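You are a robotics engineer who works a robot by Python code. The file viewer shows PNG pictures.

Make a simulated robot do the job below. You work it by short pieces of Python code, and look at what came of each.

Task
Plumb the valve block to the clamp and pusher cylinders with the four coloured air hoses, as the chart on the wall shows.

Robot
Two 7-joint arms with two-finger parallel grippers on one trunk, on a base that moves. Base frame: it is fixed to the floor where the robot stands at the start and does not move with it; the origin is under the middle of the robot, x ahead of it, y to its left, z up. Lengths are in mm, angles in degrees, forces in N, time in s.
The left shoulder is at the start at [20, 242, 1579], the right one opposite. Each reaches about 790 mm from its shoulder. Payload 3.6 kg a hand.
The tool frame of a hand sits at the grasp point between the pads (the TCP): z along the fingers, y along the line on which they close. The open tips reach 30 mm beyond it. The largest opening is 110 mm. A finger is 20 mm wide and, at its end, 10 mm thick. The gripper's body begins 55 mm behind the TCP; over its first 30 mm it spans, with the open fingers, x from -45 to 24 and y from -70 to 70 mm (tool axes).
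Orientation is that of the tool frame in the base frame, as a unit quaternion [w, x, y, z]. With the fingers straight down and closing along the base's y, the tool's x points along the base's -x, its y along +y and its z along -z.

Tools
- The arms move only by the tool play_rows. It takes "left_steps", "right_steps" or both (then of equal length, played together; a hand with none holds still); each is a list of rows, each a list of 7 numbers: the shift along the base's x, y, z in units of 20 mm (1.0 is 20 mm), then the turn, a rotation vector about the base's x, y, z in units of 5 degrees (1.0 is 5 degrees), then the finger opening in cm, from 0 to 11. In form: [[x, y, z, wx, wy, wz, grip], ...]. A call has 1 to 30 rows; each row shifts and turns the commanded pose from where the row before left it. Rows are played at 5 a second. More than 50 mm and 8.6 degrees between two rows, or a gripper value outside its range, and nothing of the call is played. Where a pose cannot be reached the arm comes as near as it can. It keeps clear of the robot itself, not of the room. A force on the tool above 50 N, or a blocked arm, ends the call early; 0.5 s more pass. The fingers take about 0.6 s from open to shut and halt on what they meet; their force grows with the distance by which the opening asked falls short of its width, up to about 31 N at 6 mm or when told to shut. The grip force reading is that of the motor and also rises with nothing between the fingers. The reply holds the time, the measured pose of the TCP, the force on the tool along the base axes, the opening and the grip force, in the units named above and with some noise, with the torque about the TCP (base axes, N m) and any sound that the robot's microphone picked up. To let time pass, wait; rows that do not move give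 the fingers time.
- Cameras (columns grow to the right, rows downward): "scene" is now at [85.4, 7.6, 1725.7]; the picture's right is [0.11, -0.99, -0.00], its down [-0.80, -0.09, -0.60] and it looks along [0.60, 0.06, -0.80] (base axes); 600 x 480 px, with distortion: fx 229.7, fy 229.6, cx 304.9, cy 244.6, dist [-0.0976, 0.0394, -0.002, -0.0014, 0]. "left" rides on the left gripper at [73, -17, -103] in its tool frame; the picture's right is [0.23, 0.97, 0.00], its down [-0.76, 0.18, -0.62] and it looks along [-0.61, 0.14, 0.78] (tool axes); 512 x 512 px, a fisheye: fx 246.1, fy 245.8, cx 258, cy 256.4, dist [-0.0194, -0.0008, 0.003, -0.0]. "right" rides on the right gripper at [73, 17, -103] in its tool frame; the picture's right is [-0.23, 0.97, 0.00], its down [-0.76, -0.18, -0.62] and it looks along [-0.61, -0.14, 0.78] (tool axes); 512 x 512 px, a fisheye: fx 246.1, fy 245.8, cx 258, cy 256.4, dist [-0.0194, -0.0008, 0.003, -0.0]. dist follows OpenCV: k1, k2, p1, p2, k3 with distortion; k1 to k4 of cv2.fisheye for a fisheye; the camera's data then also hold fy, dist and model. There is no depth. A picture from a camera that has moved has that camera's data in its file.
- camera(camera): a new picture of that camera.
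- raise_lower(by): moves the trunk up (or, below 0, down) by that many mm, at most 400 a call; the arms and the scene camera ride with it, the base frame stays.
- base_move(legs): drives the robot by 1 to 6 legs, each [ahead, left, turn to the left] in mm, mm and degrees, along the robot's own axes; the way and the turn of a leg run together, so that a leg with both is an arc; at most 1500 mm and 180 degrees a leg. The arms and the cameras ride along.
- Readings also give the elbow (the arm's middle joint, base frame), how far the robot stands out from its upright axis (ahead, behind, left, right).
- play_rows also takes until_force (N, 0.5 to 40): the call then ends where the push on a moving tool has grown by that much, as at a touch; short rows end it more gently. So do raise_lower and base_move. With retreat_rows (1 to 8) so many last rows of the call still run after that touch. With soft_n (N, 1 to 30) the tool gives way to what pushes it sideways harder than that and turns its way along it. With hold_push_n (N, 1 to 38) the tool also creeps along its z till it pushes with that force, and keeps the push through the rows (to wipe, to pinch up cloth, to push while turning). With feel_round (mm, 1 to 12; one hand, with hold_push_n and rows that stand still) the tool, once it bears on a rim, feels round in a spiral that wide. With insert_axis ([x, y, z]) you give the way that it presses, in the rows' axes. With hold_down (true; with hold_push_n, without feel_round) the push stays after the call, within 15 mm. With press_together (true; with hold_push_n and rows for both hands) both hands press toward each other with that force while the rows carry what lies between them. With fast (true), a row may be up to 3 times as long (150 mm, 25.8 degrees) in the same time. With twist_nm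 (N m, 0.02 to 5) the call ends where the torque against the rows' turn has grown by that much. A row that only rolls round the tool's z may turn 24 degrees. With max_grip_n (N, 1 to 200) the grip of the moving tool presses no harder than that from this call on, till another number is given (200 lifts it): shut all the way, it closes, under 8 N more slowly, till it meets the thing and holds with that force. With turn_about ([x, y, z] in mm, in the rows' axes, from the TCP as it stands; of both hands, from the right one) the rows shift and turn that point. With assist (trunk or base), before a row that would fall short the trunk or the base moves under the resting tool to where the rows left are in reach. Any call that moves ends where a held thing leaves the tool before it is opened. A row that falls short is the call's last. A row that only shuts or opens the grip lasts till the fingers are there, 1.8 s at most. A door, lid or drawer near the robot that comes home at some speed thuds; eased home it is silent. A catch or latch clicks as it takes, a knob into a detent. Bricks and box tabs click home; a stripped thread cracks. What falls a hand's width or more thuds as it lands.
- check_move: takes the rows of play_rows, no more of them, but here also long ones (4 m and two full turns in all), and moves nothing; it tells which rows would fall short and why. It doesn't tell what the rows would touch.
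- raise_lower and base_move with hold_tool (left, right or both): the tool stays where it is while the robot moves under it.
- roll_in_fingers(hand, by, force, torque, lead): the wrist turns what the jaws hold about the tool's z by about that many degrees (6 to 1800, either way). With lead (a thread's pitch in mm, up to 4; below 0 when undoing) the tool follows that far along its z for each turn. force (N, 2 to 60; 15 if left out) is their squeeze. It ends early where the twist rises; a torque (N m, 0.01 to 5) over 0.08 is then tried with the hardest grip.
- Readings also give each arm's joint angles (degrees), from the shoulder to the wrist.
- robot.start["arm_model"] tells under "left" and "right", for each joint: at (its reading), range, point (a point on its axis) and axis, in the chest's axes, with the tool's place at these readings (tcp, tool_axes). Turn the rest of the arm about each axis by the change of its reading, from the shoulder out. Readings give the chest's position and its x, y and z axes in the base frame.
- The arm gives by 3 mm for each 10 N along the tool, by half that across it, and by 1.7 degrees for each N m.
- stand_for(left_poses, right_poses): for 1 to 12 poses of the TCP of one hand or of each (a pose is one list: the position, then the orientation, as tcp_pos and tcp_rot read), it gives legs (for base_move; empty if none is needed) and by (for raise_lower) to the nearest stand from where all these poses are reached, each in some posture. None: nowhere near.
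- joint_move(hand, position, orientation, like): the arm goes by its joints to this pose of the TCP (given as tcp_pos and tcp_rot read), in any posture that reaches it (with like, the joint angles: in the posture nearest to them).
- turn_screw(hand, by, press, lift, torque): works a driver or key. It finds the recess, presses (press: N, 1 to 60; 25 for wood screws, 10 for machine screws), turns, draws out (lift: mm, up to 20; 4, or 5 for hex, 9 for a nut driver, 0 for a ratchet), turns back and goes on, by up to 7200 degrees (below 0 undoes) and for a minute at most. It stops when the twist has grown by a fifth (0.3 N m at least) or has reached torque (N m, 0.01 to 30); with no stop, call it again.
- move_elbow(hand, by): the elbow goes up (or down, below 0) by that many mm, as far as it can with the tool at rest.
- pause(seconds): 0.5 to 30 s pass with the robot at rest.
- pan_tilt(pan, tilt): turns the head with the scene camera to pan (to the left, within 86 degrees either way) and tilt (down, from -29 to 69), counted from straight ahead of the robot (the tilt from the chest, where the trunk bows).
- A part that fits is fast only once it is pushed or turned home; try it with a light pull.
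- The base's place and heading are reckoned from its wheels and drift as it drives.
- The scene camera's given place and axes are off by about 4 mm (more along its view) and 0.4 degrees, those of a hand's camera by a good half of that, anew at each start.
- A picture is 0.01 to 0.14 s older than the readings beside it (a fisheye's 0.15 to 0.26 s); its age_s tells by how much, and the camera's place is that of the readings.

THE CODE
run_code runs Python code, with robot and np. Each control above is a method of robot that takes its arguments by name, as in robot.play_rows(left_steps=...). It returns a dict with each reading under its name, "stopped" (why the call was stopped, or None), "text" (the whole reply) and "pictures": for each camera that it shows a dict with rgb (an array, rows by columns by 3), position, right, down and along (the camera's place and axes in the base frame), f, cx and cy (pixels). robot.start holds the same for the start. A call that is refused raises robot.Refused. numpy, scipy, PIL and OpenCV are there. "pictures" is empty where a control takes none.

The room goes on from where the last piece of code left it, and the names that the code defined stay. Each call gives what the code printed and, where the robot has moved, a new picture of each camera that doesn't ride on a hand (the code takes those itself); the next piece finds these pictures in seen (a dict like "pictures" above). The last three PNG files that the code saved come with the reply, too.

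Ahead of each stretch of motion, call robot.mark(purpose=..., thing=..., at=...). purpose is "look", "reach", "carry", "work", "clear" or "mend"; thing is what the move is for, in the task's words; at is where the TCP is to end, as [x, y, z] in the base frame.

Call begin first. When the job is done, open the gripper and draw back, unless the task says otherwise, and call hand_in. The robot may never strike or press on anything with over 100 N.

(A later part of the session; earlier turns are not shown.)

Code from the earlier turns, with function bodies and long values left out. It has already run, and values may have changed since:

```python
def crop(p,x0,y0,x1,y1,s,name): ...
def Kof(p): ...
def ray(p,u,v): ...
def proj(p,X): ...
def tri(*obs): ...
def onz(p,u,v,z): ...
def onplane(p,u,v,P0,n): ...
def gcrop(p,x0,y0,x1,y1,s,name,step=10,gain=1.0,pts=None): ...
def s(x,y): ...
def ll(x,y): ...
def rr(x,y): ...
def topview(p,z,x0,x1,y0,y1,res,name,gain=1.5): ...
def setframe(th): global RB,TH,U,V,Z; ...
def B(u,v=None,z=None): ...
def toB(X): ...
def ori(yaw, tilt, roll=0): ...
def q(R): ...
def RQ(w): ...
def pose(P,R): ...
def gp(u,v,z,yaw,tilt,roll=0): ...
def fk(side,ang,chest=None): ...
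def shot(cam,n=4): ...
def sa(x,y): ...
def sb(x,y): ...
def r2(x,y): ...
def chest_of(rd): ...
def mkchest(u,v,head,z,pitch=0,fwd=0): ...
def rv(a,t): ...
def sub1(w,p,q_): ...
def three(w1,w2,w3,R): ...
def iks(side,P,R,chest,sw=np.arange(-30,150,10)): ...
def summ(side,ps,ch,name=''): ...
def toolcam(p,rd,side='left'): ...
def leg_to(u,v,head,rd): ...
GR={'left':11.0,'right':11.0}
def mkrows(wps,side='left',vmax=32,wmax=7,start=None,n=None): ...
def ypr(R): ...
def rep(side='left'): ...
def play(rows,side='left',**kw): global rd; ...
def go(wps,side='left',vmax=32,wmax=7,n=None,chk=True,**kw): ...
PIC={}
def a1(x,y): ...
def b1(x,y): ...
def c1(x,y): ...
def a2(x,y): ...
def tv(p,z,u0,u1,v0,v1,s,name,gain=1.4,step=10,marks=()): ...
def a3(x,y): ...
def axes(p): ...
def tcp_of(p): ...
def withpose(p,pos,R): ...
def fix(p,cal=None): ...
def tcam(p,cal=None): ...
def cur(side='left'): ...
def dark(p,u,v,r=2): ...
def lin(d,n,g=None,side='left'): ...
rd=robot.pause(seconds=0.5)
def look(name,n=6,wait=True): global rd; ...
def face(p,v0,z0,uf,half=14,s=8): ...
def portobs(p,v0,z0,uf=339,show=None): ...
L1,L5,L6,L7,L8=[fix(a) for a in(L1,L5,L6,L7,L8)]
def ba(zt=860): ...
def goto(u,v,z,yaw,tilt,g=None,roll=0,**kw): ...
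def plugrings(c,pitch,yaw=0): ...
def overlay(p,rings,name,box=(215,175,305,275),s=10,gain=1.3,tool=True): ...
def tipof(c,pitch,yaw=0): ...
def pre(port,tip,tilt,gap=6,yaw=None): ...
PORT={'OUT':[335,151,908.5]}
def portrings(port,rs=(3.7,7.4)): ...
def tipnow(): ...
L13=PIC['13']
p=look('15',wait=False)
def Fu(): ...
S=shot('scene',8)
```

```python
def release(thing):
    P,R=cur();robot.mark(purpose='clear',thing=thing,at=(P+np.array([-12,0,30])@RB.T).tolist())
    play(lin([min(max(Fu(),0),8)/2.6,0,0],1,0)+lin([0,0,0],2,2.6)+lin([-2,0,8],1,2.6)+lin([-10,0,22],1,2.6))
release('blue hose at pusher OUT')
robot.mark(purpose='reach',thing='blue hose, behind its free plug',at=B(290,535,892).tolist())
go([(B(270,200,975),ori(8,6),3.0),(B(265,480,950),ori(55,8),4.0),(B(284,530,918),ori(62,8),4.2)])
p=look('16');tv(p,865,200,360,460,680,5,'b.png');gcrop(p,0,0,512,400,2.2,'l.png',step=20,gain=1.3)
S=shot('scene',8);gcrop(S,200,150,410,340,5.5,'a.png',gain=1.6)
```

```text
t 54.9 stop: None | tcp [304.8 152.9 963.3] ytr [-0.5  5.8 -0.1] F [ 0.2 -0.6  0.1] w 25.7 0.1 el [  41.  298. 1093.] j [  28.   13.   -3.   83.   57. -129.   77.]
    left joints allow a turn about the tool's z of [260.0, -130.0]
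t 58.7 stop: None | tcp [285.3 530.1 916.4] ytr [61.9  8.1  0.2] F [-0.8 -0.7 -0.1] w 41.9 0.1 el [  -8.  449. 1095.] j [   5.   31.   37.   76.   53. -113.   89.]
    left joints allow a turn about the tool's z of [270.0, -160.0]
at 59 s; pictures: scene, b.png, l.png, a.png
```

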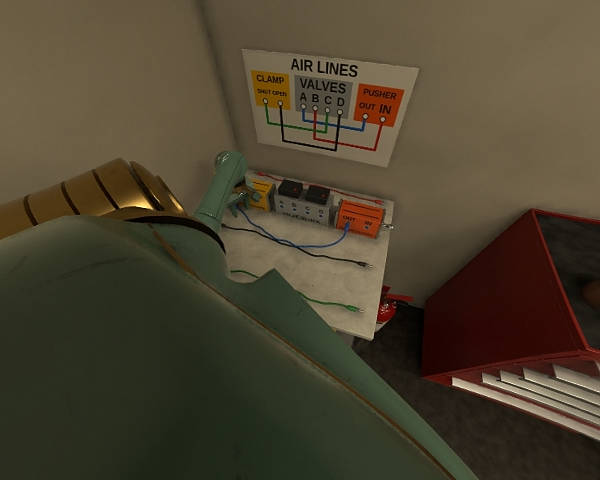

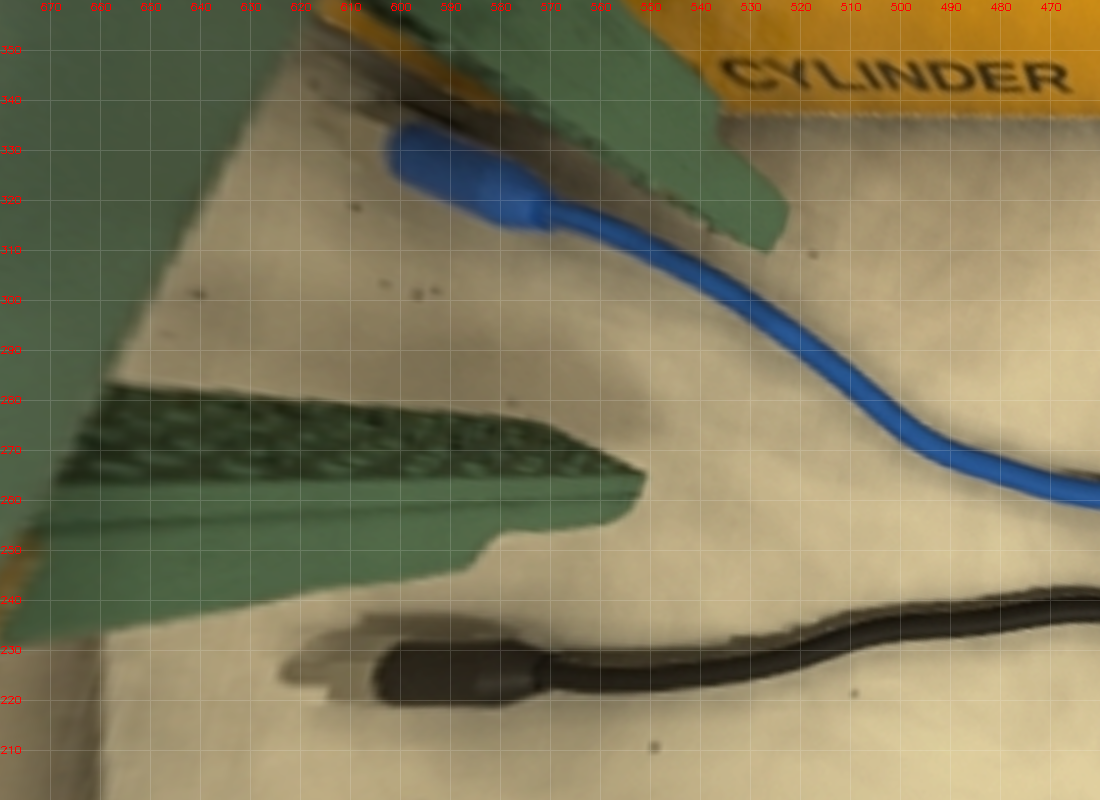

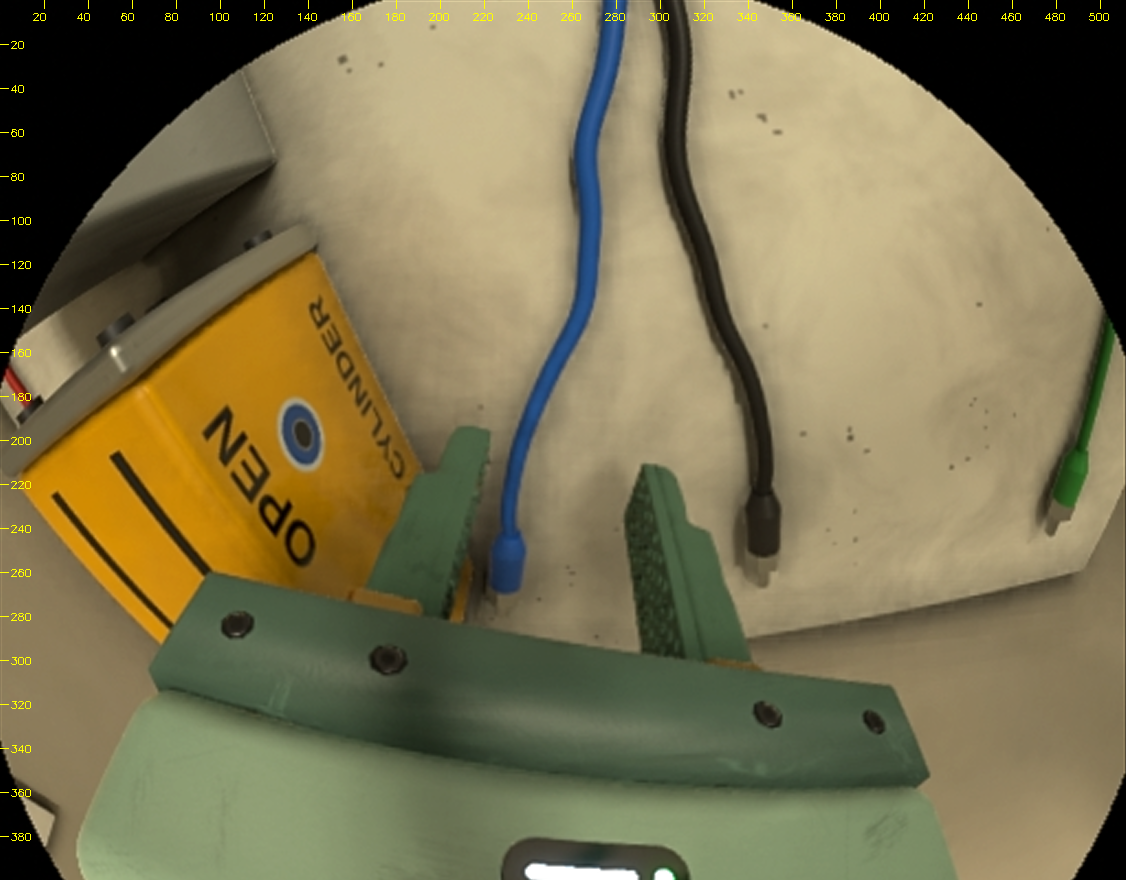

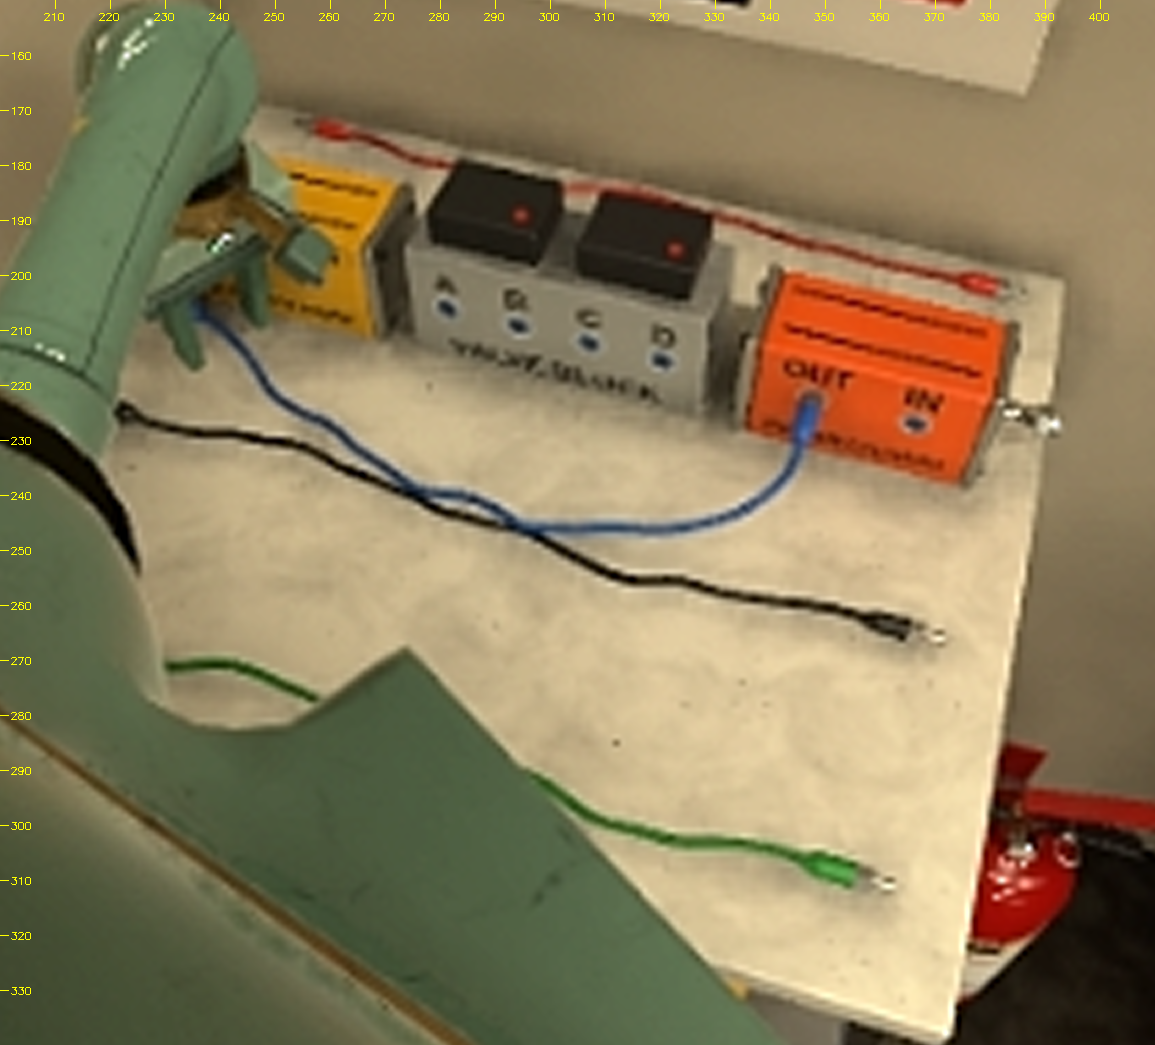

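```python
def G(u,v,z,yaw,tilt,g=None,roll=0):
    # pose that puts the point 24 mm down the fingers at (u,v,z)
    R=ori(yaw,tilt,roll);return (B(u,v,z)-R.apply([0,0,24]),R,g)
go([G(293,550,880,60,6),G(293,550,868,60,6)],n=4)
robot.mark(purpose='carry',thing='blue hose, free plug out of the corner',at=B(266,533,892).tolist())
play(lin([3,-2,0],1,2.4)+lin([0,0,0],1,1.3)+lin([0,0,0],1,0),max_grip_n=12)
p=look('17',wait=False);gcrop(p,100,100,400,320,3,'a.png',step=20,gain=1.3)
if 3<rd['left_grip_width']<8:
    go([G(293,548,880,61,6),G(272,537,881,67,6),G(268,535,868.5,68,6)],vmax=12)
p=look('18');tv(p,866.5,200,360,460,680,5,'b.png');gcrop(p,0,0,512,400,2.2,'l.png',step=20,gain=1.3)
```

```text
t 60.4 stop: None | tcp [292.8 547.3 893.2] ytr [60.2  5.9  0.2] F [-0.4 -0.  -0.6] w 41.9 0.1 el [   5.  458. 1110.] j [   7.   34.   36.   65.   53. -105.   81.]
    left joints allow a turn about the tool's z of [260.0, -160.0]
t 62.5 stop: None | tcp [293.9 545.9 893.6] ytr [60.2  6.   0.2] F [-0.8 -0.5 -0.2] w 5.5 7.3 el [   4.  456. 1110.] j [   7.   34.   35.   64.   52. -104.   81.]
    left_mean force [-0.23, 0.23, 0.06]
    right_mean force [0.19, -0.32, 0.15]
    left joints allow a turn about the tool's z of [260.0, -160.0]
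t 63.8 stop: None | tcp [266.5 531.7 892.5] ytr [67.6  6.1  0.1] F [-0.   1.2  0.5] w 5.4 13.5 el [ -20.  445. 1088.] j [   3.   29.   39.   74.   52. -110.   92.]
    left joints allow a turn about the tool's z of [280.0, -160.0]
at 64 s; pictures: scene, a.png, b.png, l.png
```

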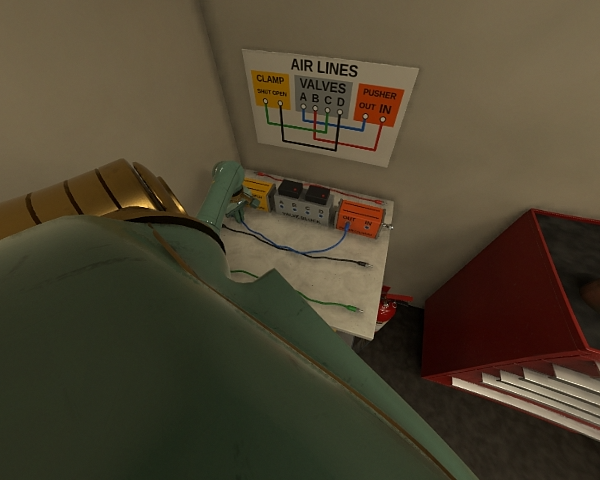

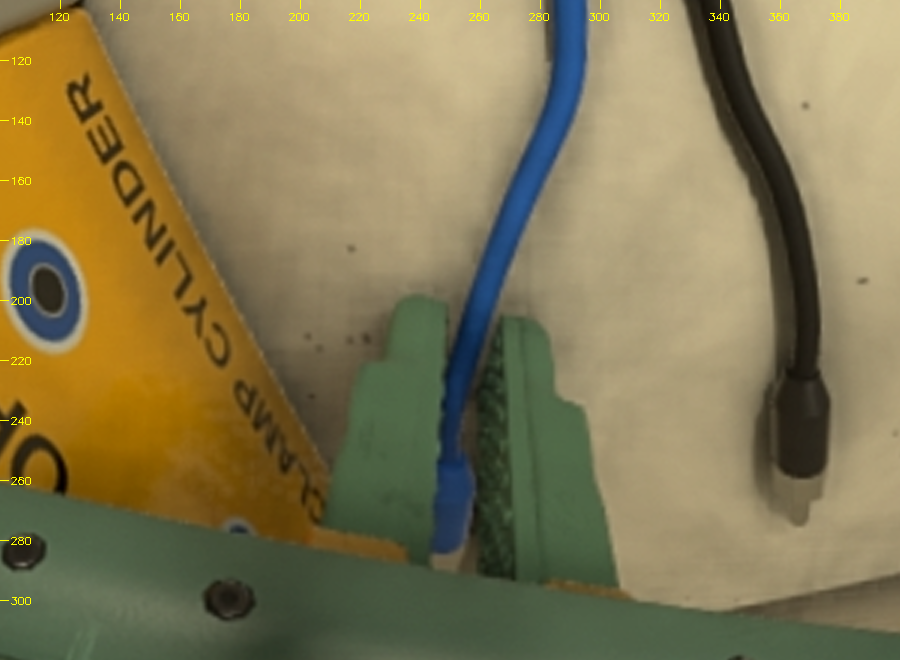

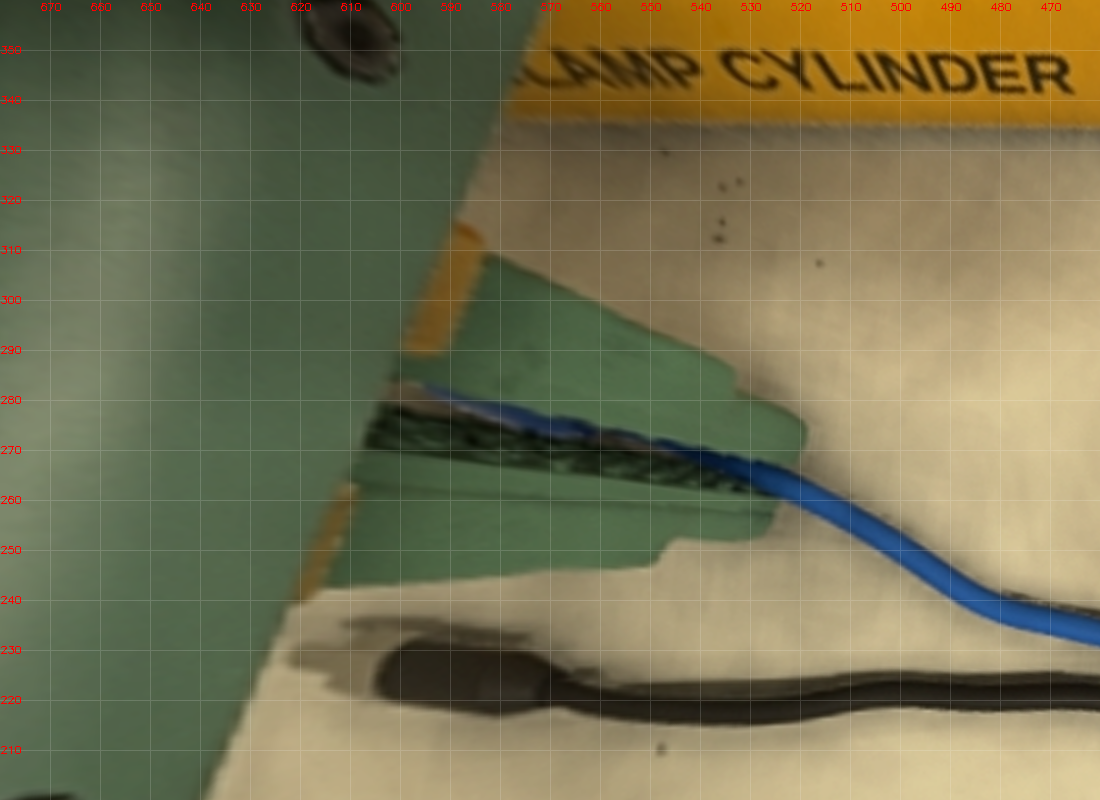

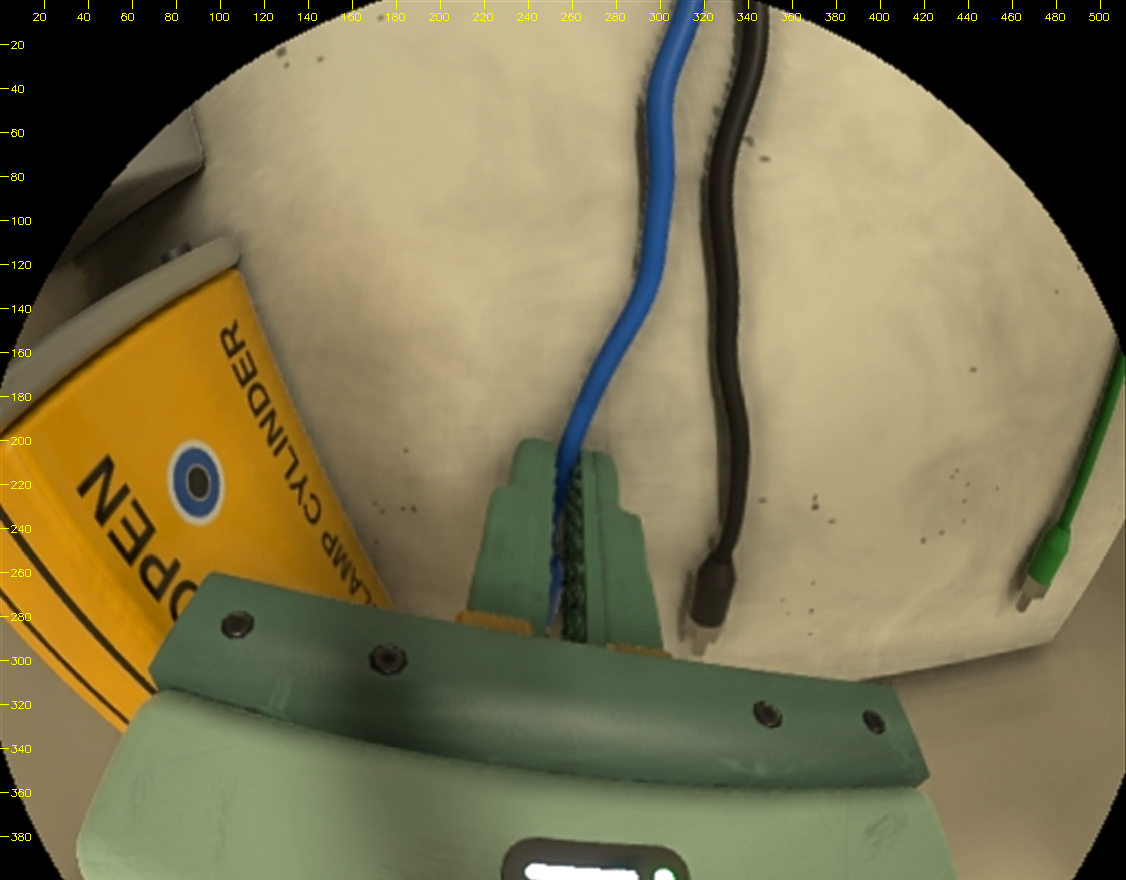

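```python
robot.mark(purpose='reach',thing='blue hose, free plug',at=B(282,577,892).tolist())
play(lin([0,0,0],2,3.4)+mkrows([G(270,541,880,69,6,3.4),G(281,576,884,72,6,3.4)],vmax=16) if not GR.update(left=3.4) else None,max_grip_n=200)
p=look('19');tv(p,867,220,350,520,660,7,'b.png');gcrop(p,0,0,512,400,2.2,'l.png',step=20,gain=1.3)
```

```text
t 66.4 stop: None | tcp [281.7 573.4 907.1] ytr [72.1  5.7 -0.1] F [-0.3 -0.3 -0.2] w 34.4 0.1 el [   3.  462. 1110.] j [   6.   34.   42.   66.   52. -109.   90.]
    left joints allow a turn about the tool's z of [270.0, -150.0]
at 67 s; pictures: scene, b.png, l.png
```

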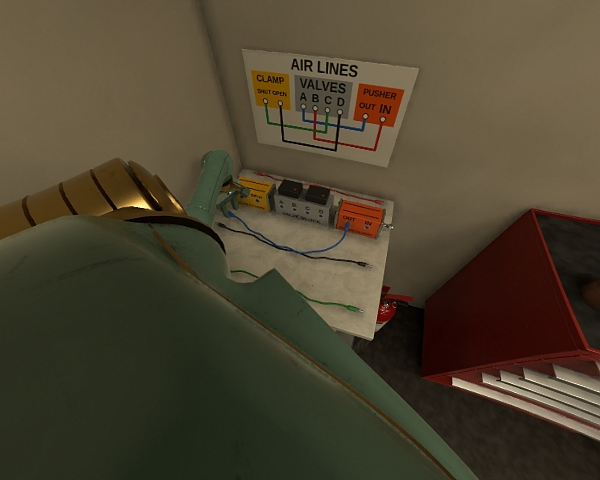

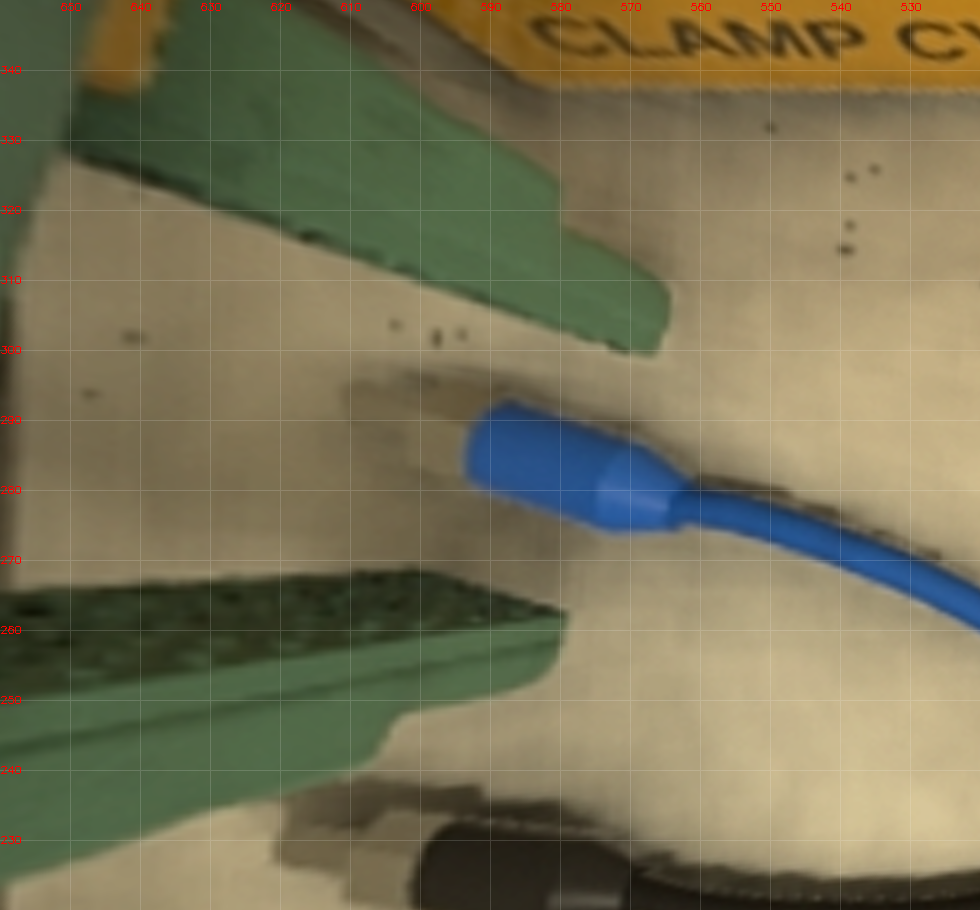

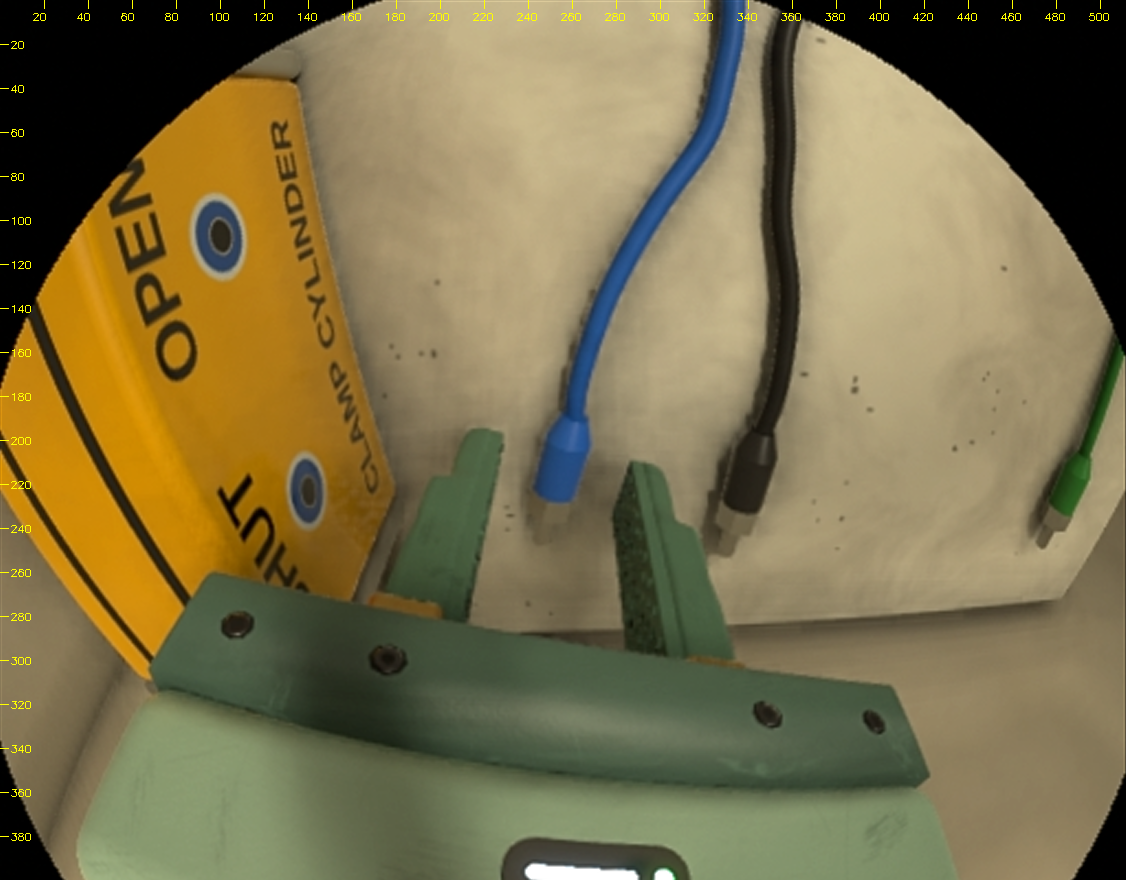

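```python
sh=[]
for n,v0,uf in [('IN',87,334.2),('D',248,336.5),('C',296,337.2),('B',344,337.9),('A',392,338.6),('OPEN',490,340),('SHUT',554,341)]:
    o1,i1=portobs(fix(L1),v0,907,uf=uf);o2,i2=portobs(fix(L13),v0,907,uf=uf,show=sh);print(n,np.array(i1),np.array(i2),toB(tri(o1,o2)[0]))
PORT.update(IN=[334.2,87.5,908.7],D=[336.5,248,908.5],C=[337.2,296.2,908.3],B=[337.9,344.4,908.1],A=[338.6,392.6,908],OPEN=[340,489.3,907.6],SHUT=[341,553.5,907.4])
def grasp(u,v,yaw,tilt=6,z=867.8):
    go([G(u,v,z+8,yaw,tilt),G(u,v,z,yaw,tilt)],n=4)
    g=GR['left'];play(lin([0,0,0],1,min(g,1.9))+lin([0,0,0],1,0))
grasp(283,579.5,69)
p=look('20',wait=False);overlay(p,plugrings([-1,0,24.8],6),'b.png')
assert 12<rd['left_grip_width']<15
TIP=tipof([-1,0,24.8],6)
robot.mark(purpose='carry',thing='blue hose to valve A',at=pre(PORT['A'],TIP,6)[0].tolist())
go([G(280,570,910,67,6),G(268,520,970,48,6),G(270,430,960,12,6),G(285,396,920,1,6),pre(PORT['A'],TIP,6,8)],vmax=24)
p=look('21');gcrop(p,0,0,512,400,2.2,'l.png',step=20,gain=1.3)
def both(p,port,c,pitch,yaw=0,name='a.png'):
    P,R=tcp_of(p);overlay(p,portrings(port)+[P+R.apply(r) for r in plugrings(c,pitch,yaw)],name,box=(215,185,290,290),s=10,tool=False,gain=1.5);print('tip',tipnow(),'port',port)
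both(p,PORT['A'],[-1,0,24.8],6)
```

```text
IN [ 88.2 907.9   6.2] [ 88.5 908.7   7.4] [333.4  88.7 909.4]
D [248.2 907.5   6. ] [246.8 908.7   7.2] [337.  247.9 907.6]
C [296.3 907.2   6.1] [294.5 908.7   7.1] [337.7 296.  907.5]
B [344.5 907.4   6.1] [342.5 908.7   6.9] [338.4 344.3 907.5]
A [393.1 907.1   6.1] [390.7 909.    6.6] [338.8 392.5 908. ]
OPEN [490.1 906.2   6.2] [487.3 908.6   6.3] [339.8 488.7 907.8]
SHUT [555.5 906.1   6.2] [552.2 908.4   6.2] [340.8 553.9 907.7]
t 68.2 stop: None | tcp [282.4 576.9 891.4] ytr [69.4  6.1  0.2] F [ 0.6  0.7 -1.1] w 34.4 0.0 el [   4.  463. 1113.] j [   6.   35.   40.   62.   51. -104.   85.]
    left joints allow a turn about the tool's z of [270.0, -150.0]
t 68.9 stop: None | tcp [282.4 576.7 891.2] ytr [69.4  5.7 -0.1] F [0.1 0.2 0.2] w 13.3 31.0 el [   4.  463. 1113.] j [   6.   35.   40.   61.   51. -104.   85.]
    left_mean force [-0.02, -0.22, -0.01]
    right_mean force [-0.02, 0.23, -0.05]
    left joints allow a turn about the tool's z of [270.0, -150.0]
t 72.4 stop: None | tcp [295.  393.8 932.8] ytr [-0.9  6.4 -0.1] F [ 0.3 -0.1 -0.3] w 13.3 30.5 el [  -9.  432. 1090.] j [   6.   29.   22.   88.   64. -118.   48.]
    left joints allow a turn about the tool's z of [230.0, -230.0]
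tip [331.4 393.6 908.7] port [338.6, 392.6, 908]
at 73 s; pictures: scene, b.png, l.png, a.png
```

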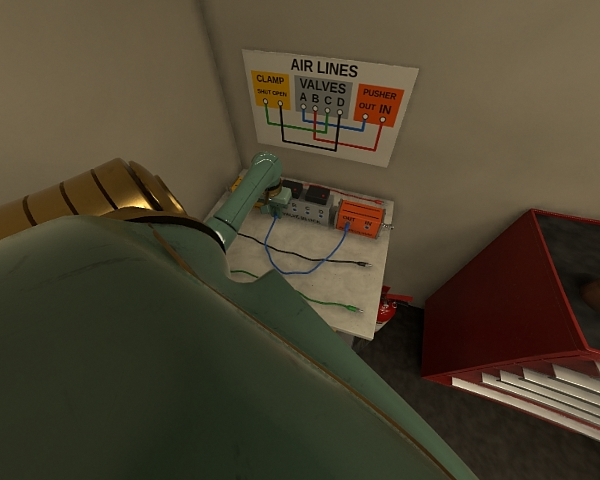

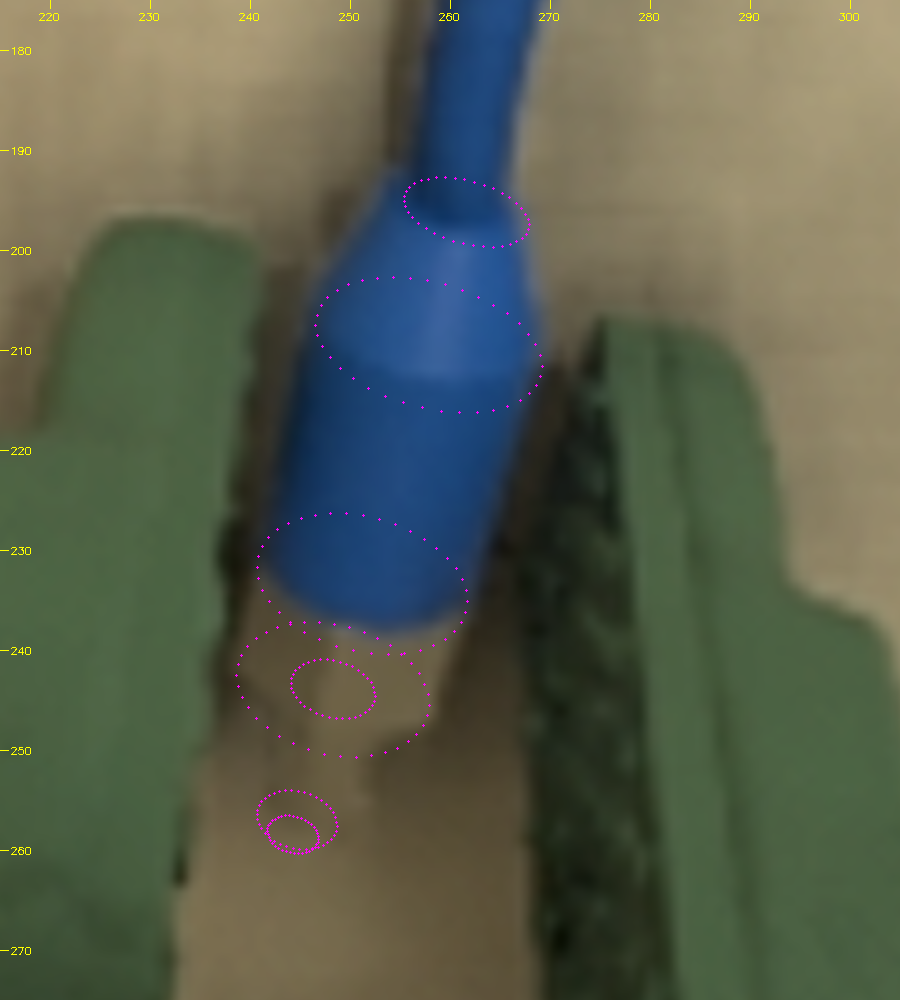

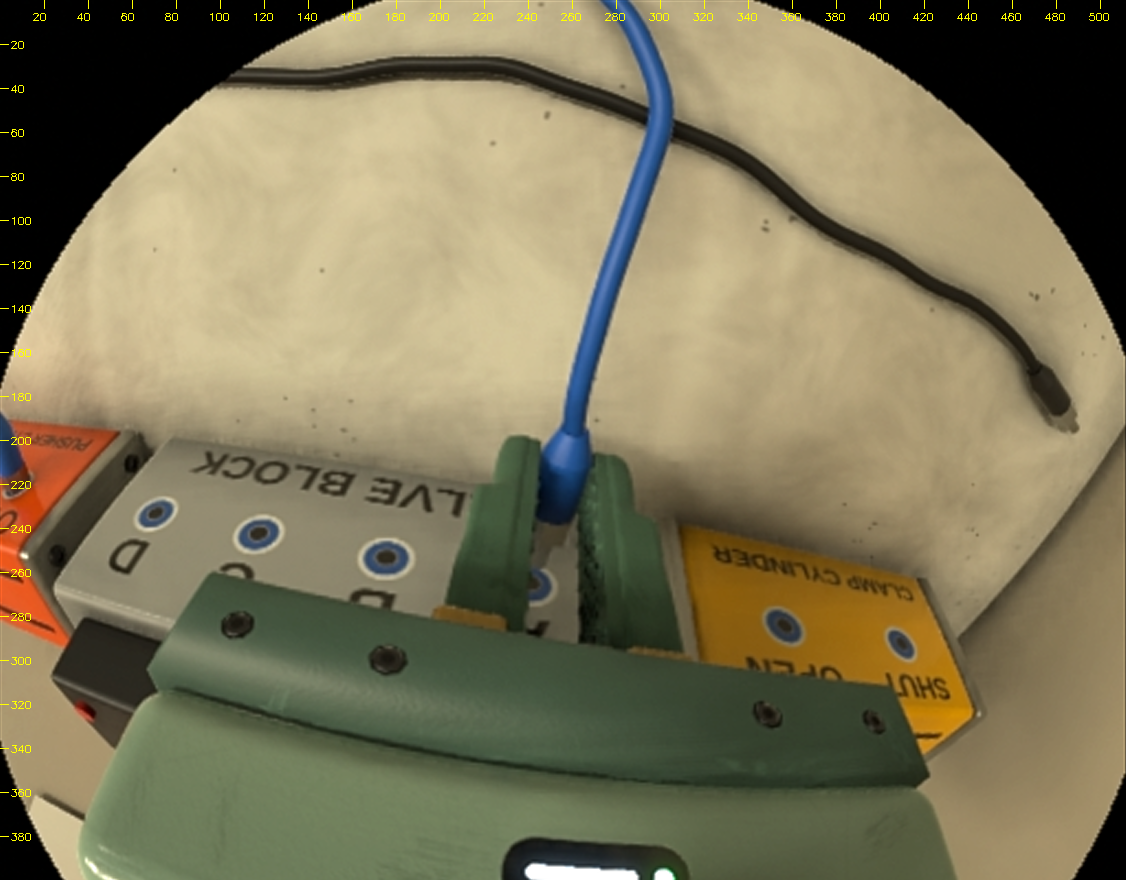

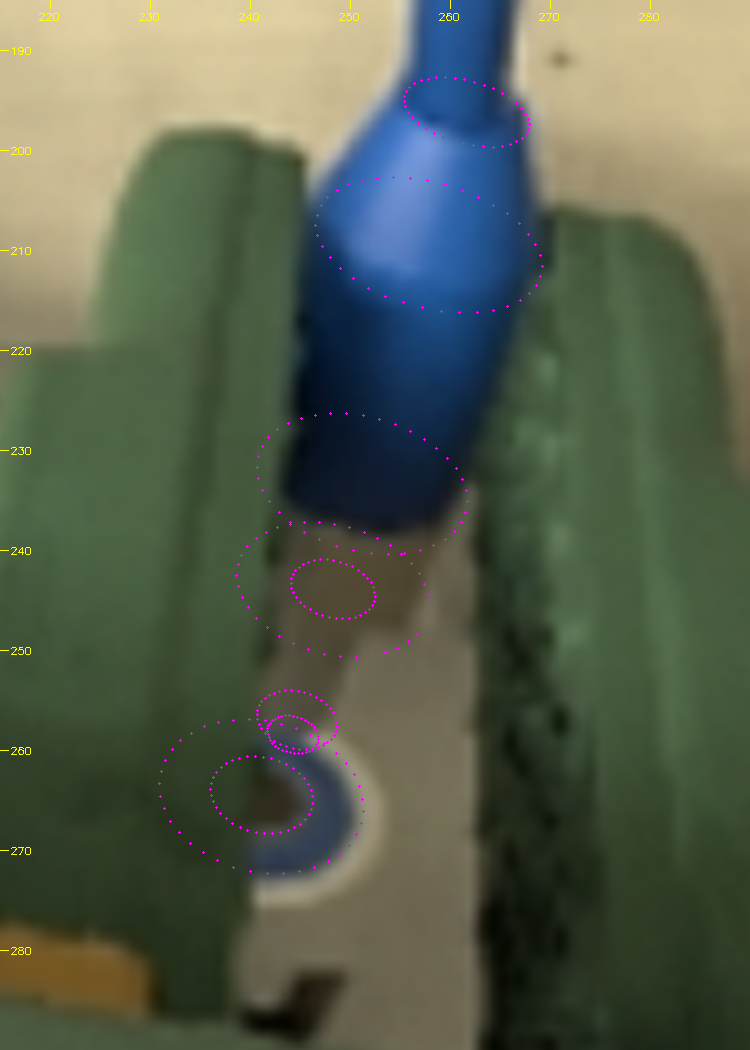

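```python
def insert(name,thing,dv=0,dz=0):
    port=PORT[name];t=tipnow();P,R=cur()
    robot.mark(purpose='work',thing=thing,at=(P+np.array([port[0]+14.3-t[0],dv,dz])@RB.T).tolist())
    d=port[0]+10-t[0]-3
    play(lin([3,dv,dz],1)+lin([d,-0.014*d,0],int(np.ceil(d/3.2))),until_force=7);t=tipnow();print('tip',t)
    if t[0]<port[0]+6: print('NOT IN');return False
    d=port[0]+14.3-t[0]+8
    play(lin([d,-0.014*d,0],6),until_force=23);t=tipnow();print('tip',t);snap='snap' in str(rd.get('heard',''))
    if not snap: print('NO SNAP');return False
    play(lin([-(5-Fu())/2.6,0,0],3));print('tip',tipnow(),'pull',Fu())
    return Fu()>2.5
TIP=tipof([0.8,0,24.6],6,0.5)
ok=insert('A','blue hose plug into valve A',dv=-1.2,dz=-0.2)
p=look('22',wait=False);gcrop(p,215,185,295,295,9,'a.png',gain=1.5)
S=shot('scene',8);gcrop(S,200,150,410,340,5.5,'b.png',gain=1.6)
```

```text
t 74.6 stop: None | tcp [311.2 392.7 933.4] ytr [-0.8  6.1  0.2] F [-4.3  2.5  0.9] w 13.3 31.0 el [   3.  424. 1093.] j [  10.   30.   20.   84.   63. -117.   47.]
    left joints allow a turn about the tool's z of [230.0, -220.0]
tip [345.5 392.  908.9]
t 76.5 stop: stopped in row 6 (left hand): the force on the tool changed by as much as was asked; the commanded pose now lies on the row's line, as far along as the tool got | tcp [319.  392.8 933.8] ytr [-1.   4.9  0.1] F [-12.2   0.4   3.2] w 13.3 31.4 el [  17.  420. 1100.] j [  12.   30.   19.   80.   63. -117.   47.]
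    left joints allow a turn about the tool's z of [220.0, -220.0]
    heard snap
    stopped in row 6 (left hand) the force on the tool changed by as much as was asked; the commanded pose now lies on the row's line, as far along as the tool got
tip [352.8 391.9 908.6]
t 77.4 stop: None | tcp [317.5 393.8 934.1] ytr [-0.8  6.7  0.2] F [ 5.7  1.7 -1.1] w 13.3 31.1 el [   8.  424. 1096.] j [  10.   30.   20.   83.   62. -116.   47.]
    left joints allow a turn about the tool's z of [230.0, -220.0]
tip [352.  393.1 910. ] pull 5.743791148713906
at 77 s; pictures: scene, a.png, b.png
```

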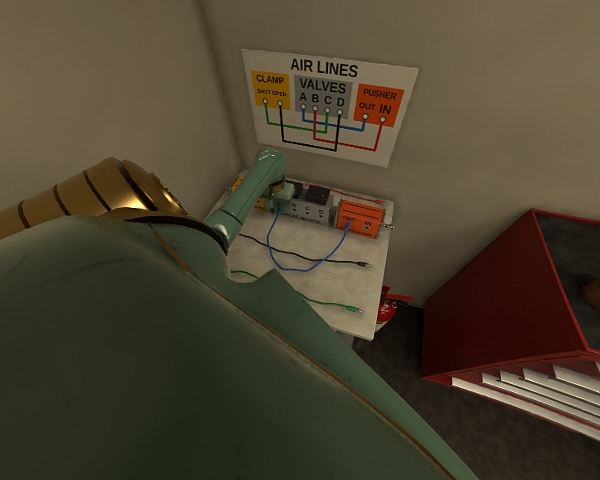

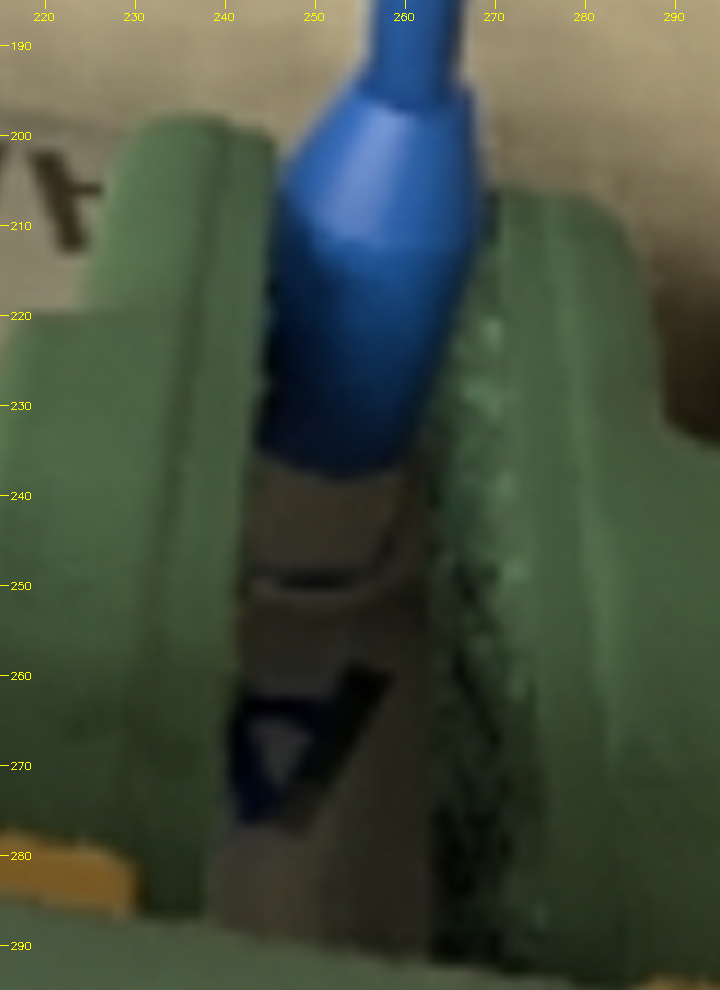

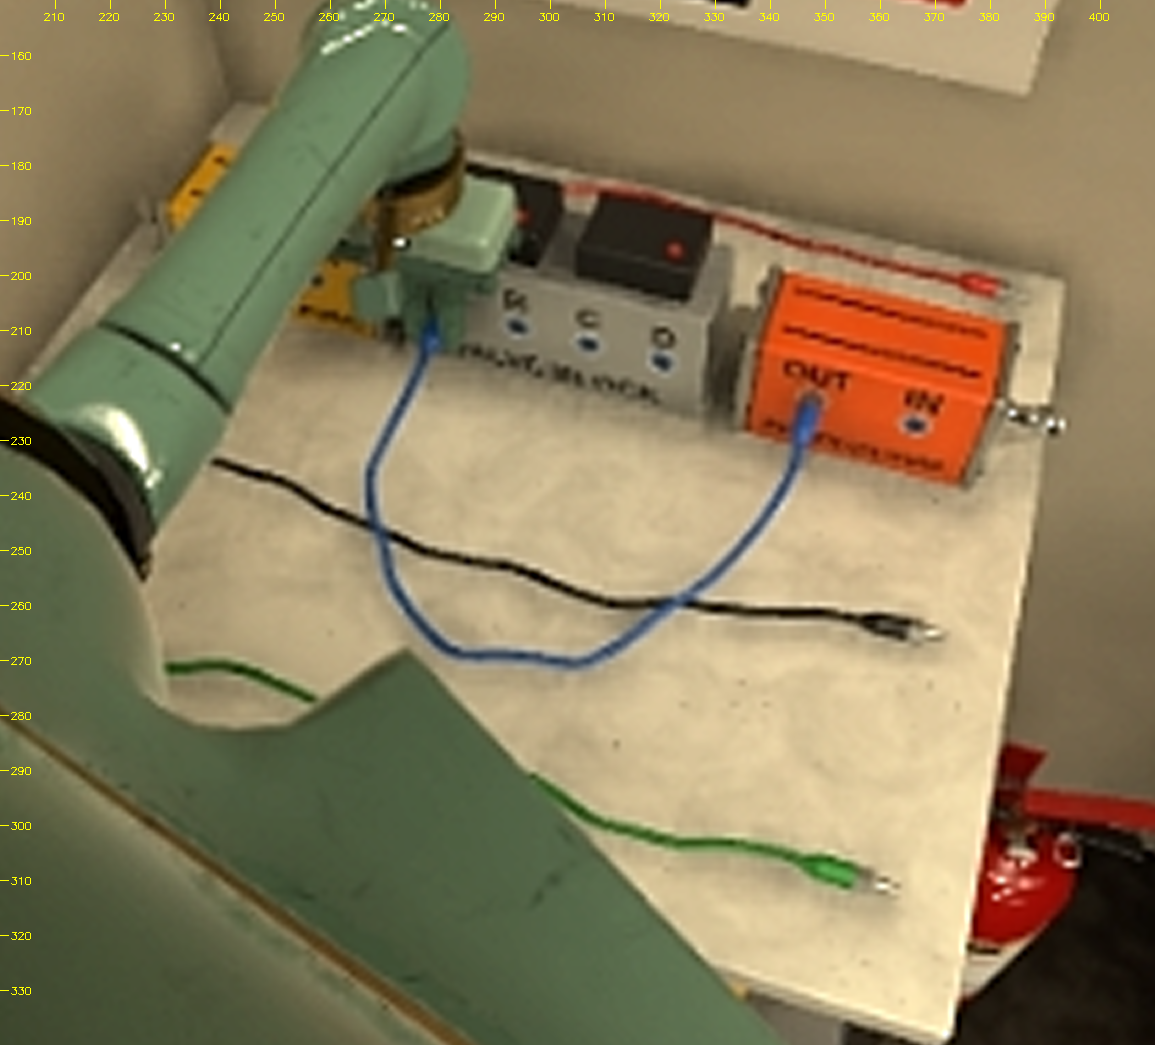

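```python
tv(PIC['21'],867,150,300,500,660,5,'c.png')
release('blue hose at valve A')
robot.mark(purpose='reach',thing='black hose, left plug',at=G(227,589,867.8,76,6)[0].tolist())
go([G(280,440,950,16,6,3.2),G(232,575,910,68,6,3.4),G(226,587,886,75,6,3.4)])
p=look('23');tv(p,867,170,290,520,660,7,'b.png');gcrop(p,0,0,512,400,2.2,'l.png',step=20,gain=1.3)
```

```text
t 79.0 stop: None | tcp [303.9 390.7 962.5] ytr [-1.3  6.4  0. ] F [0.4 0.1 0.7] w 26.4 0.1 el [   3.  427. 1092.] j [   9.   30.   22.   90.   69. -126.   53.]
    left joints allow a turn about the tool's z of [230.0, -230.0]
t 81.8 stop: None | tcp [226.9 585.8 910.5] ytr [75.2  5.8 -0.1] F [-0.5 -0.6 -0.6] w 35.0 0.0 el [ -46.  461. 1090.] j [  -2.   28.   50.   78.   55. -116.   94.]
    left joints allow a turn about the tool's z of [280.0, -170.0]
at 82 s; pictures: scene, c.png, b.png, l.png
```

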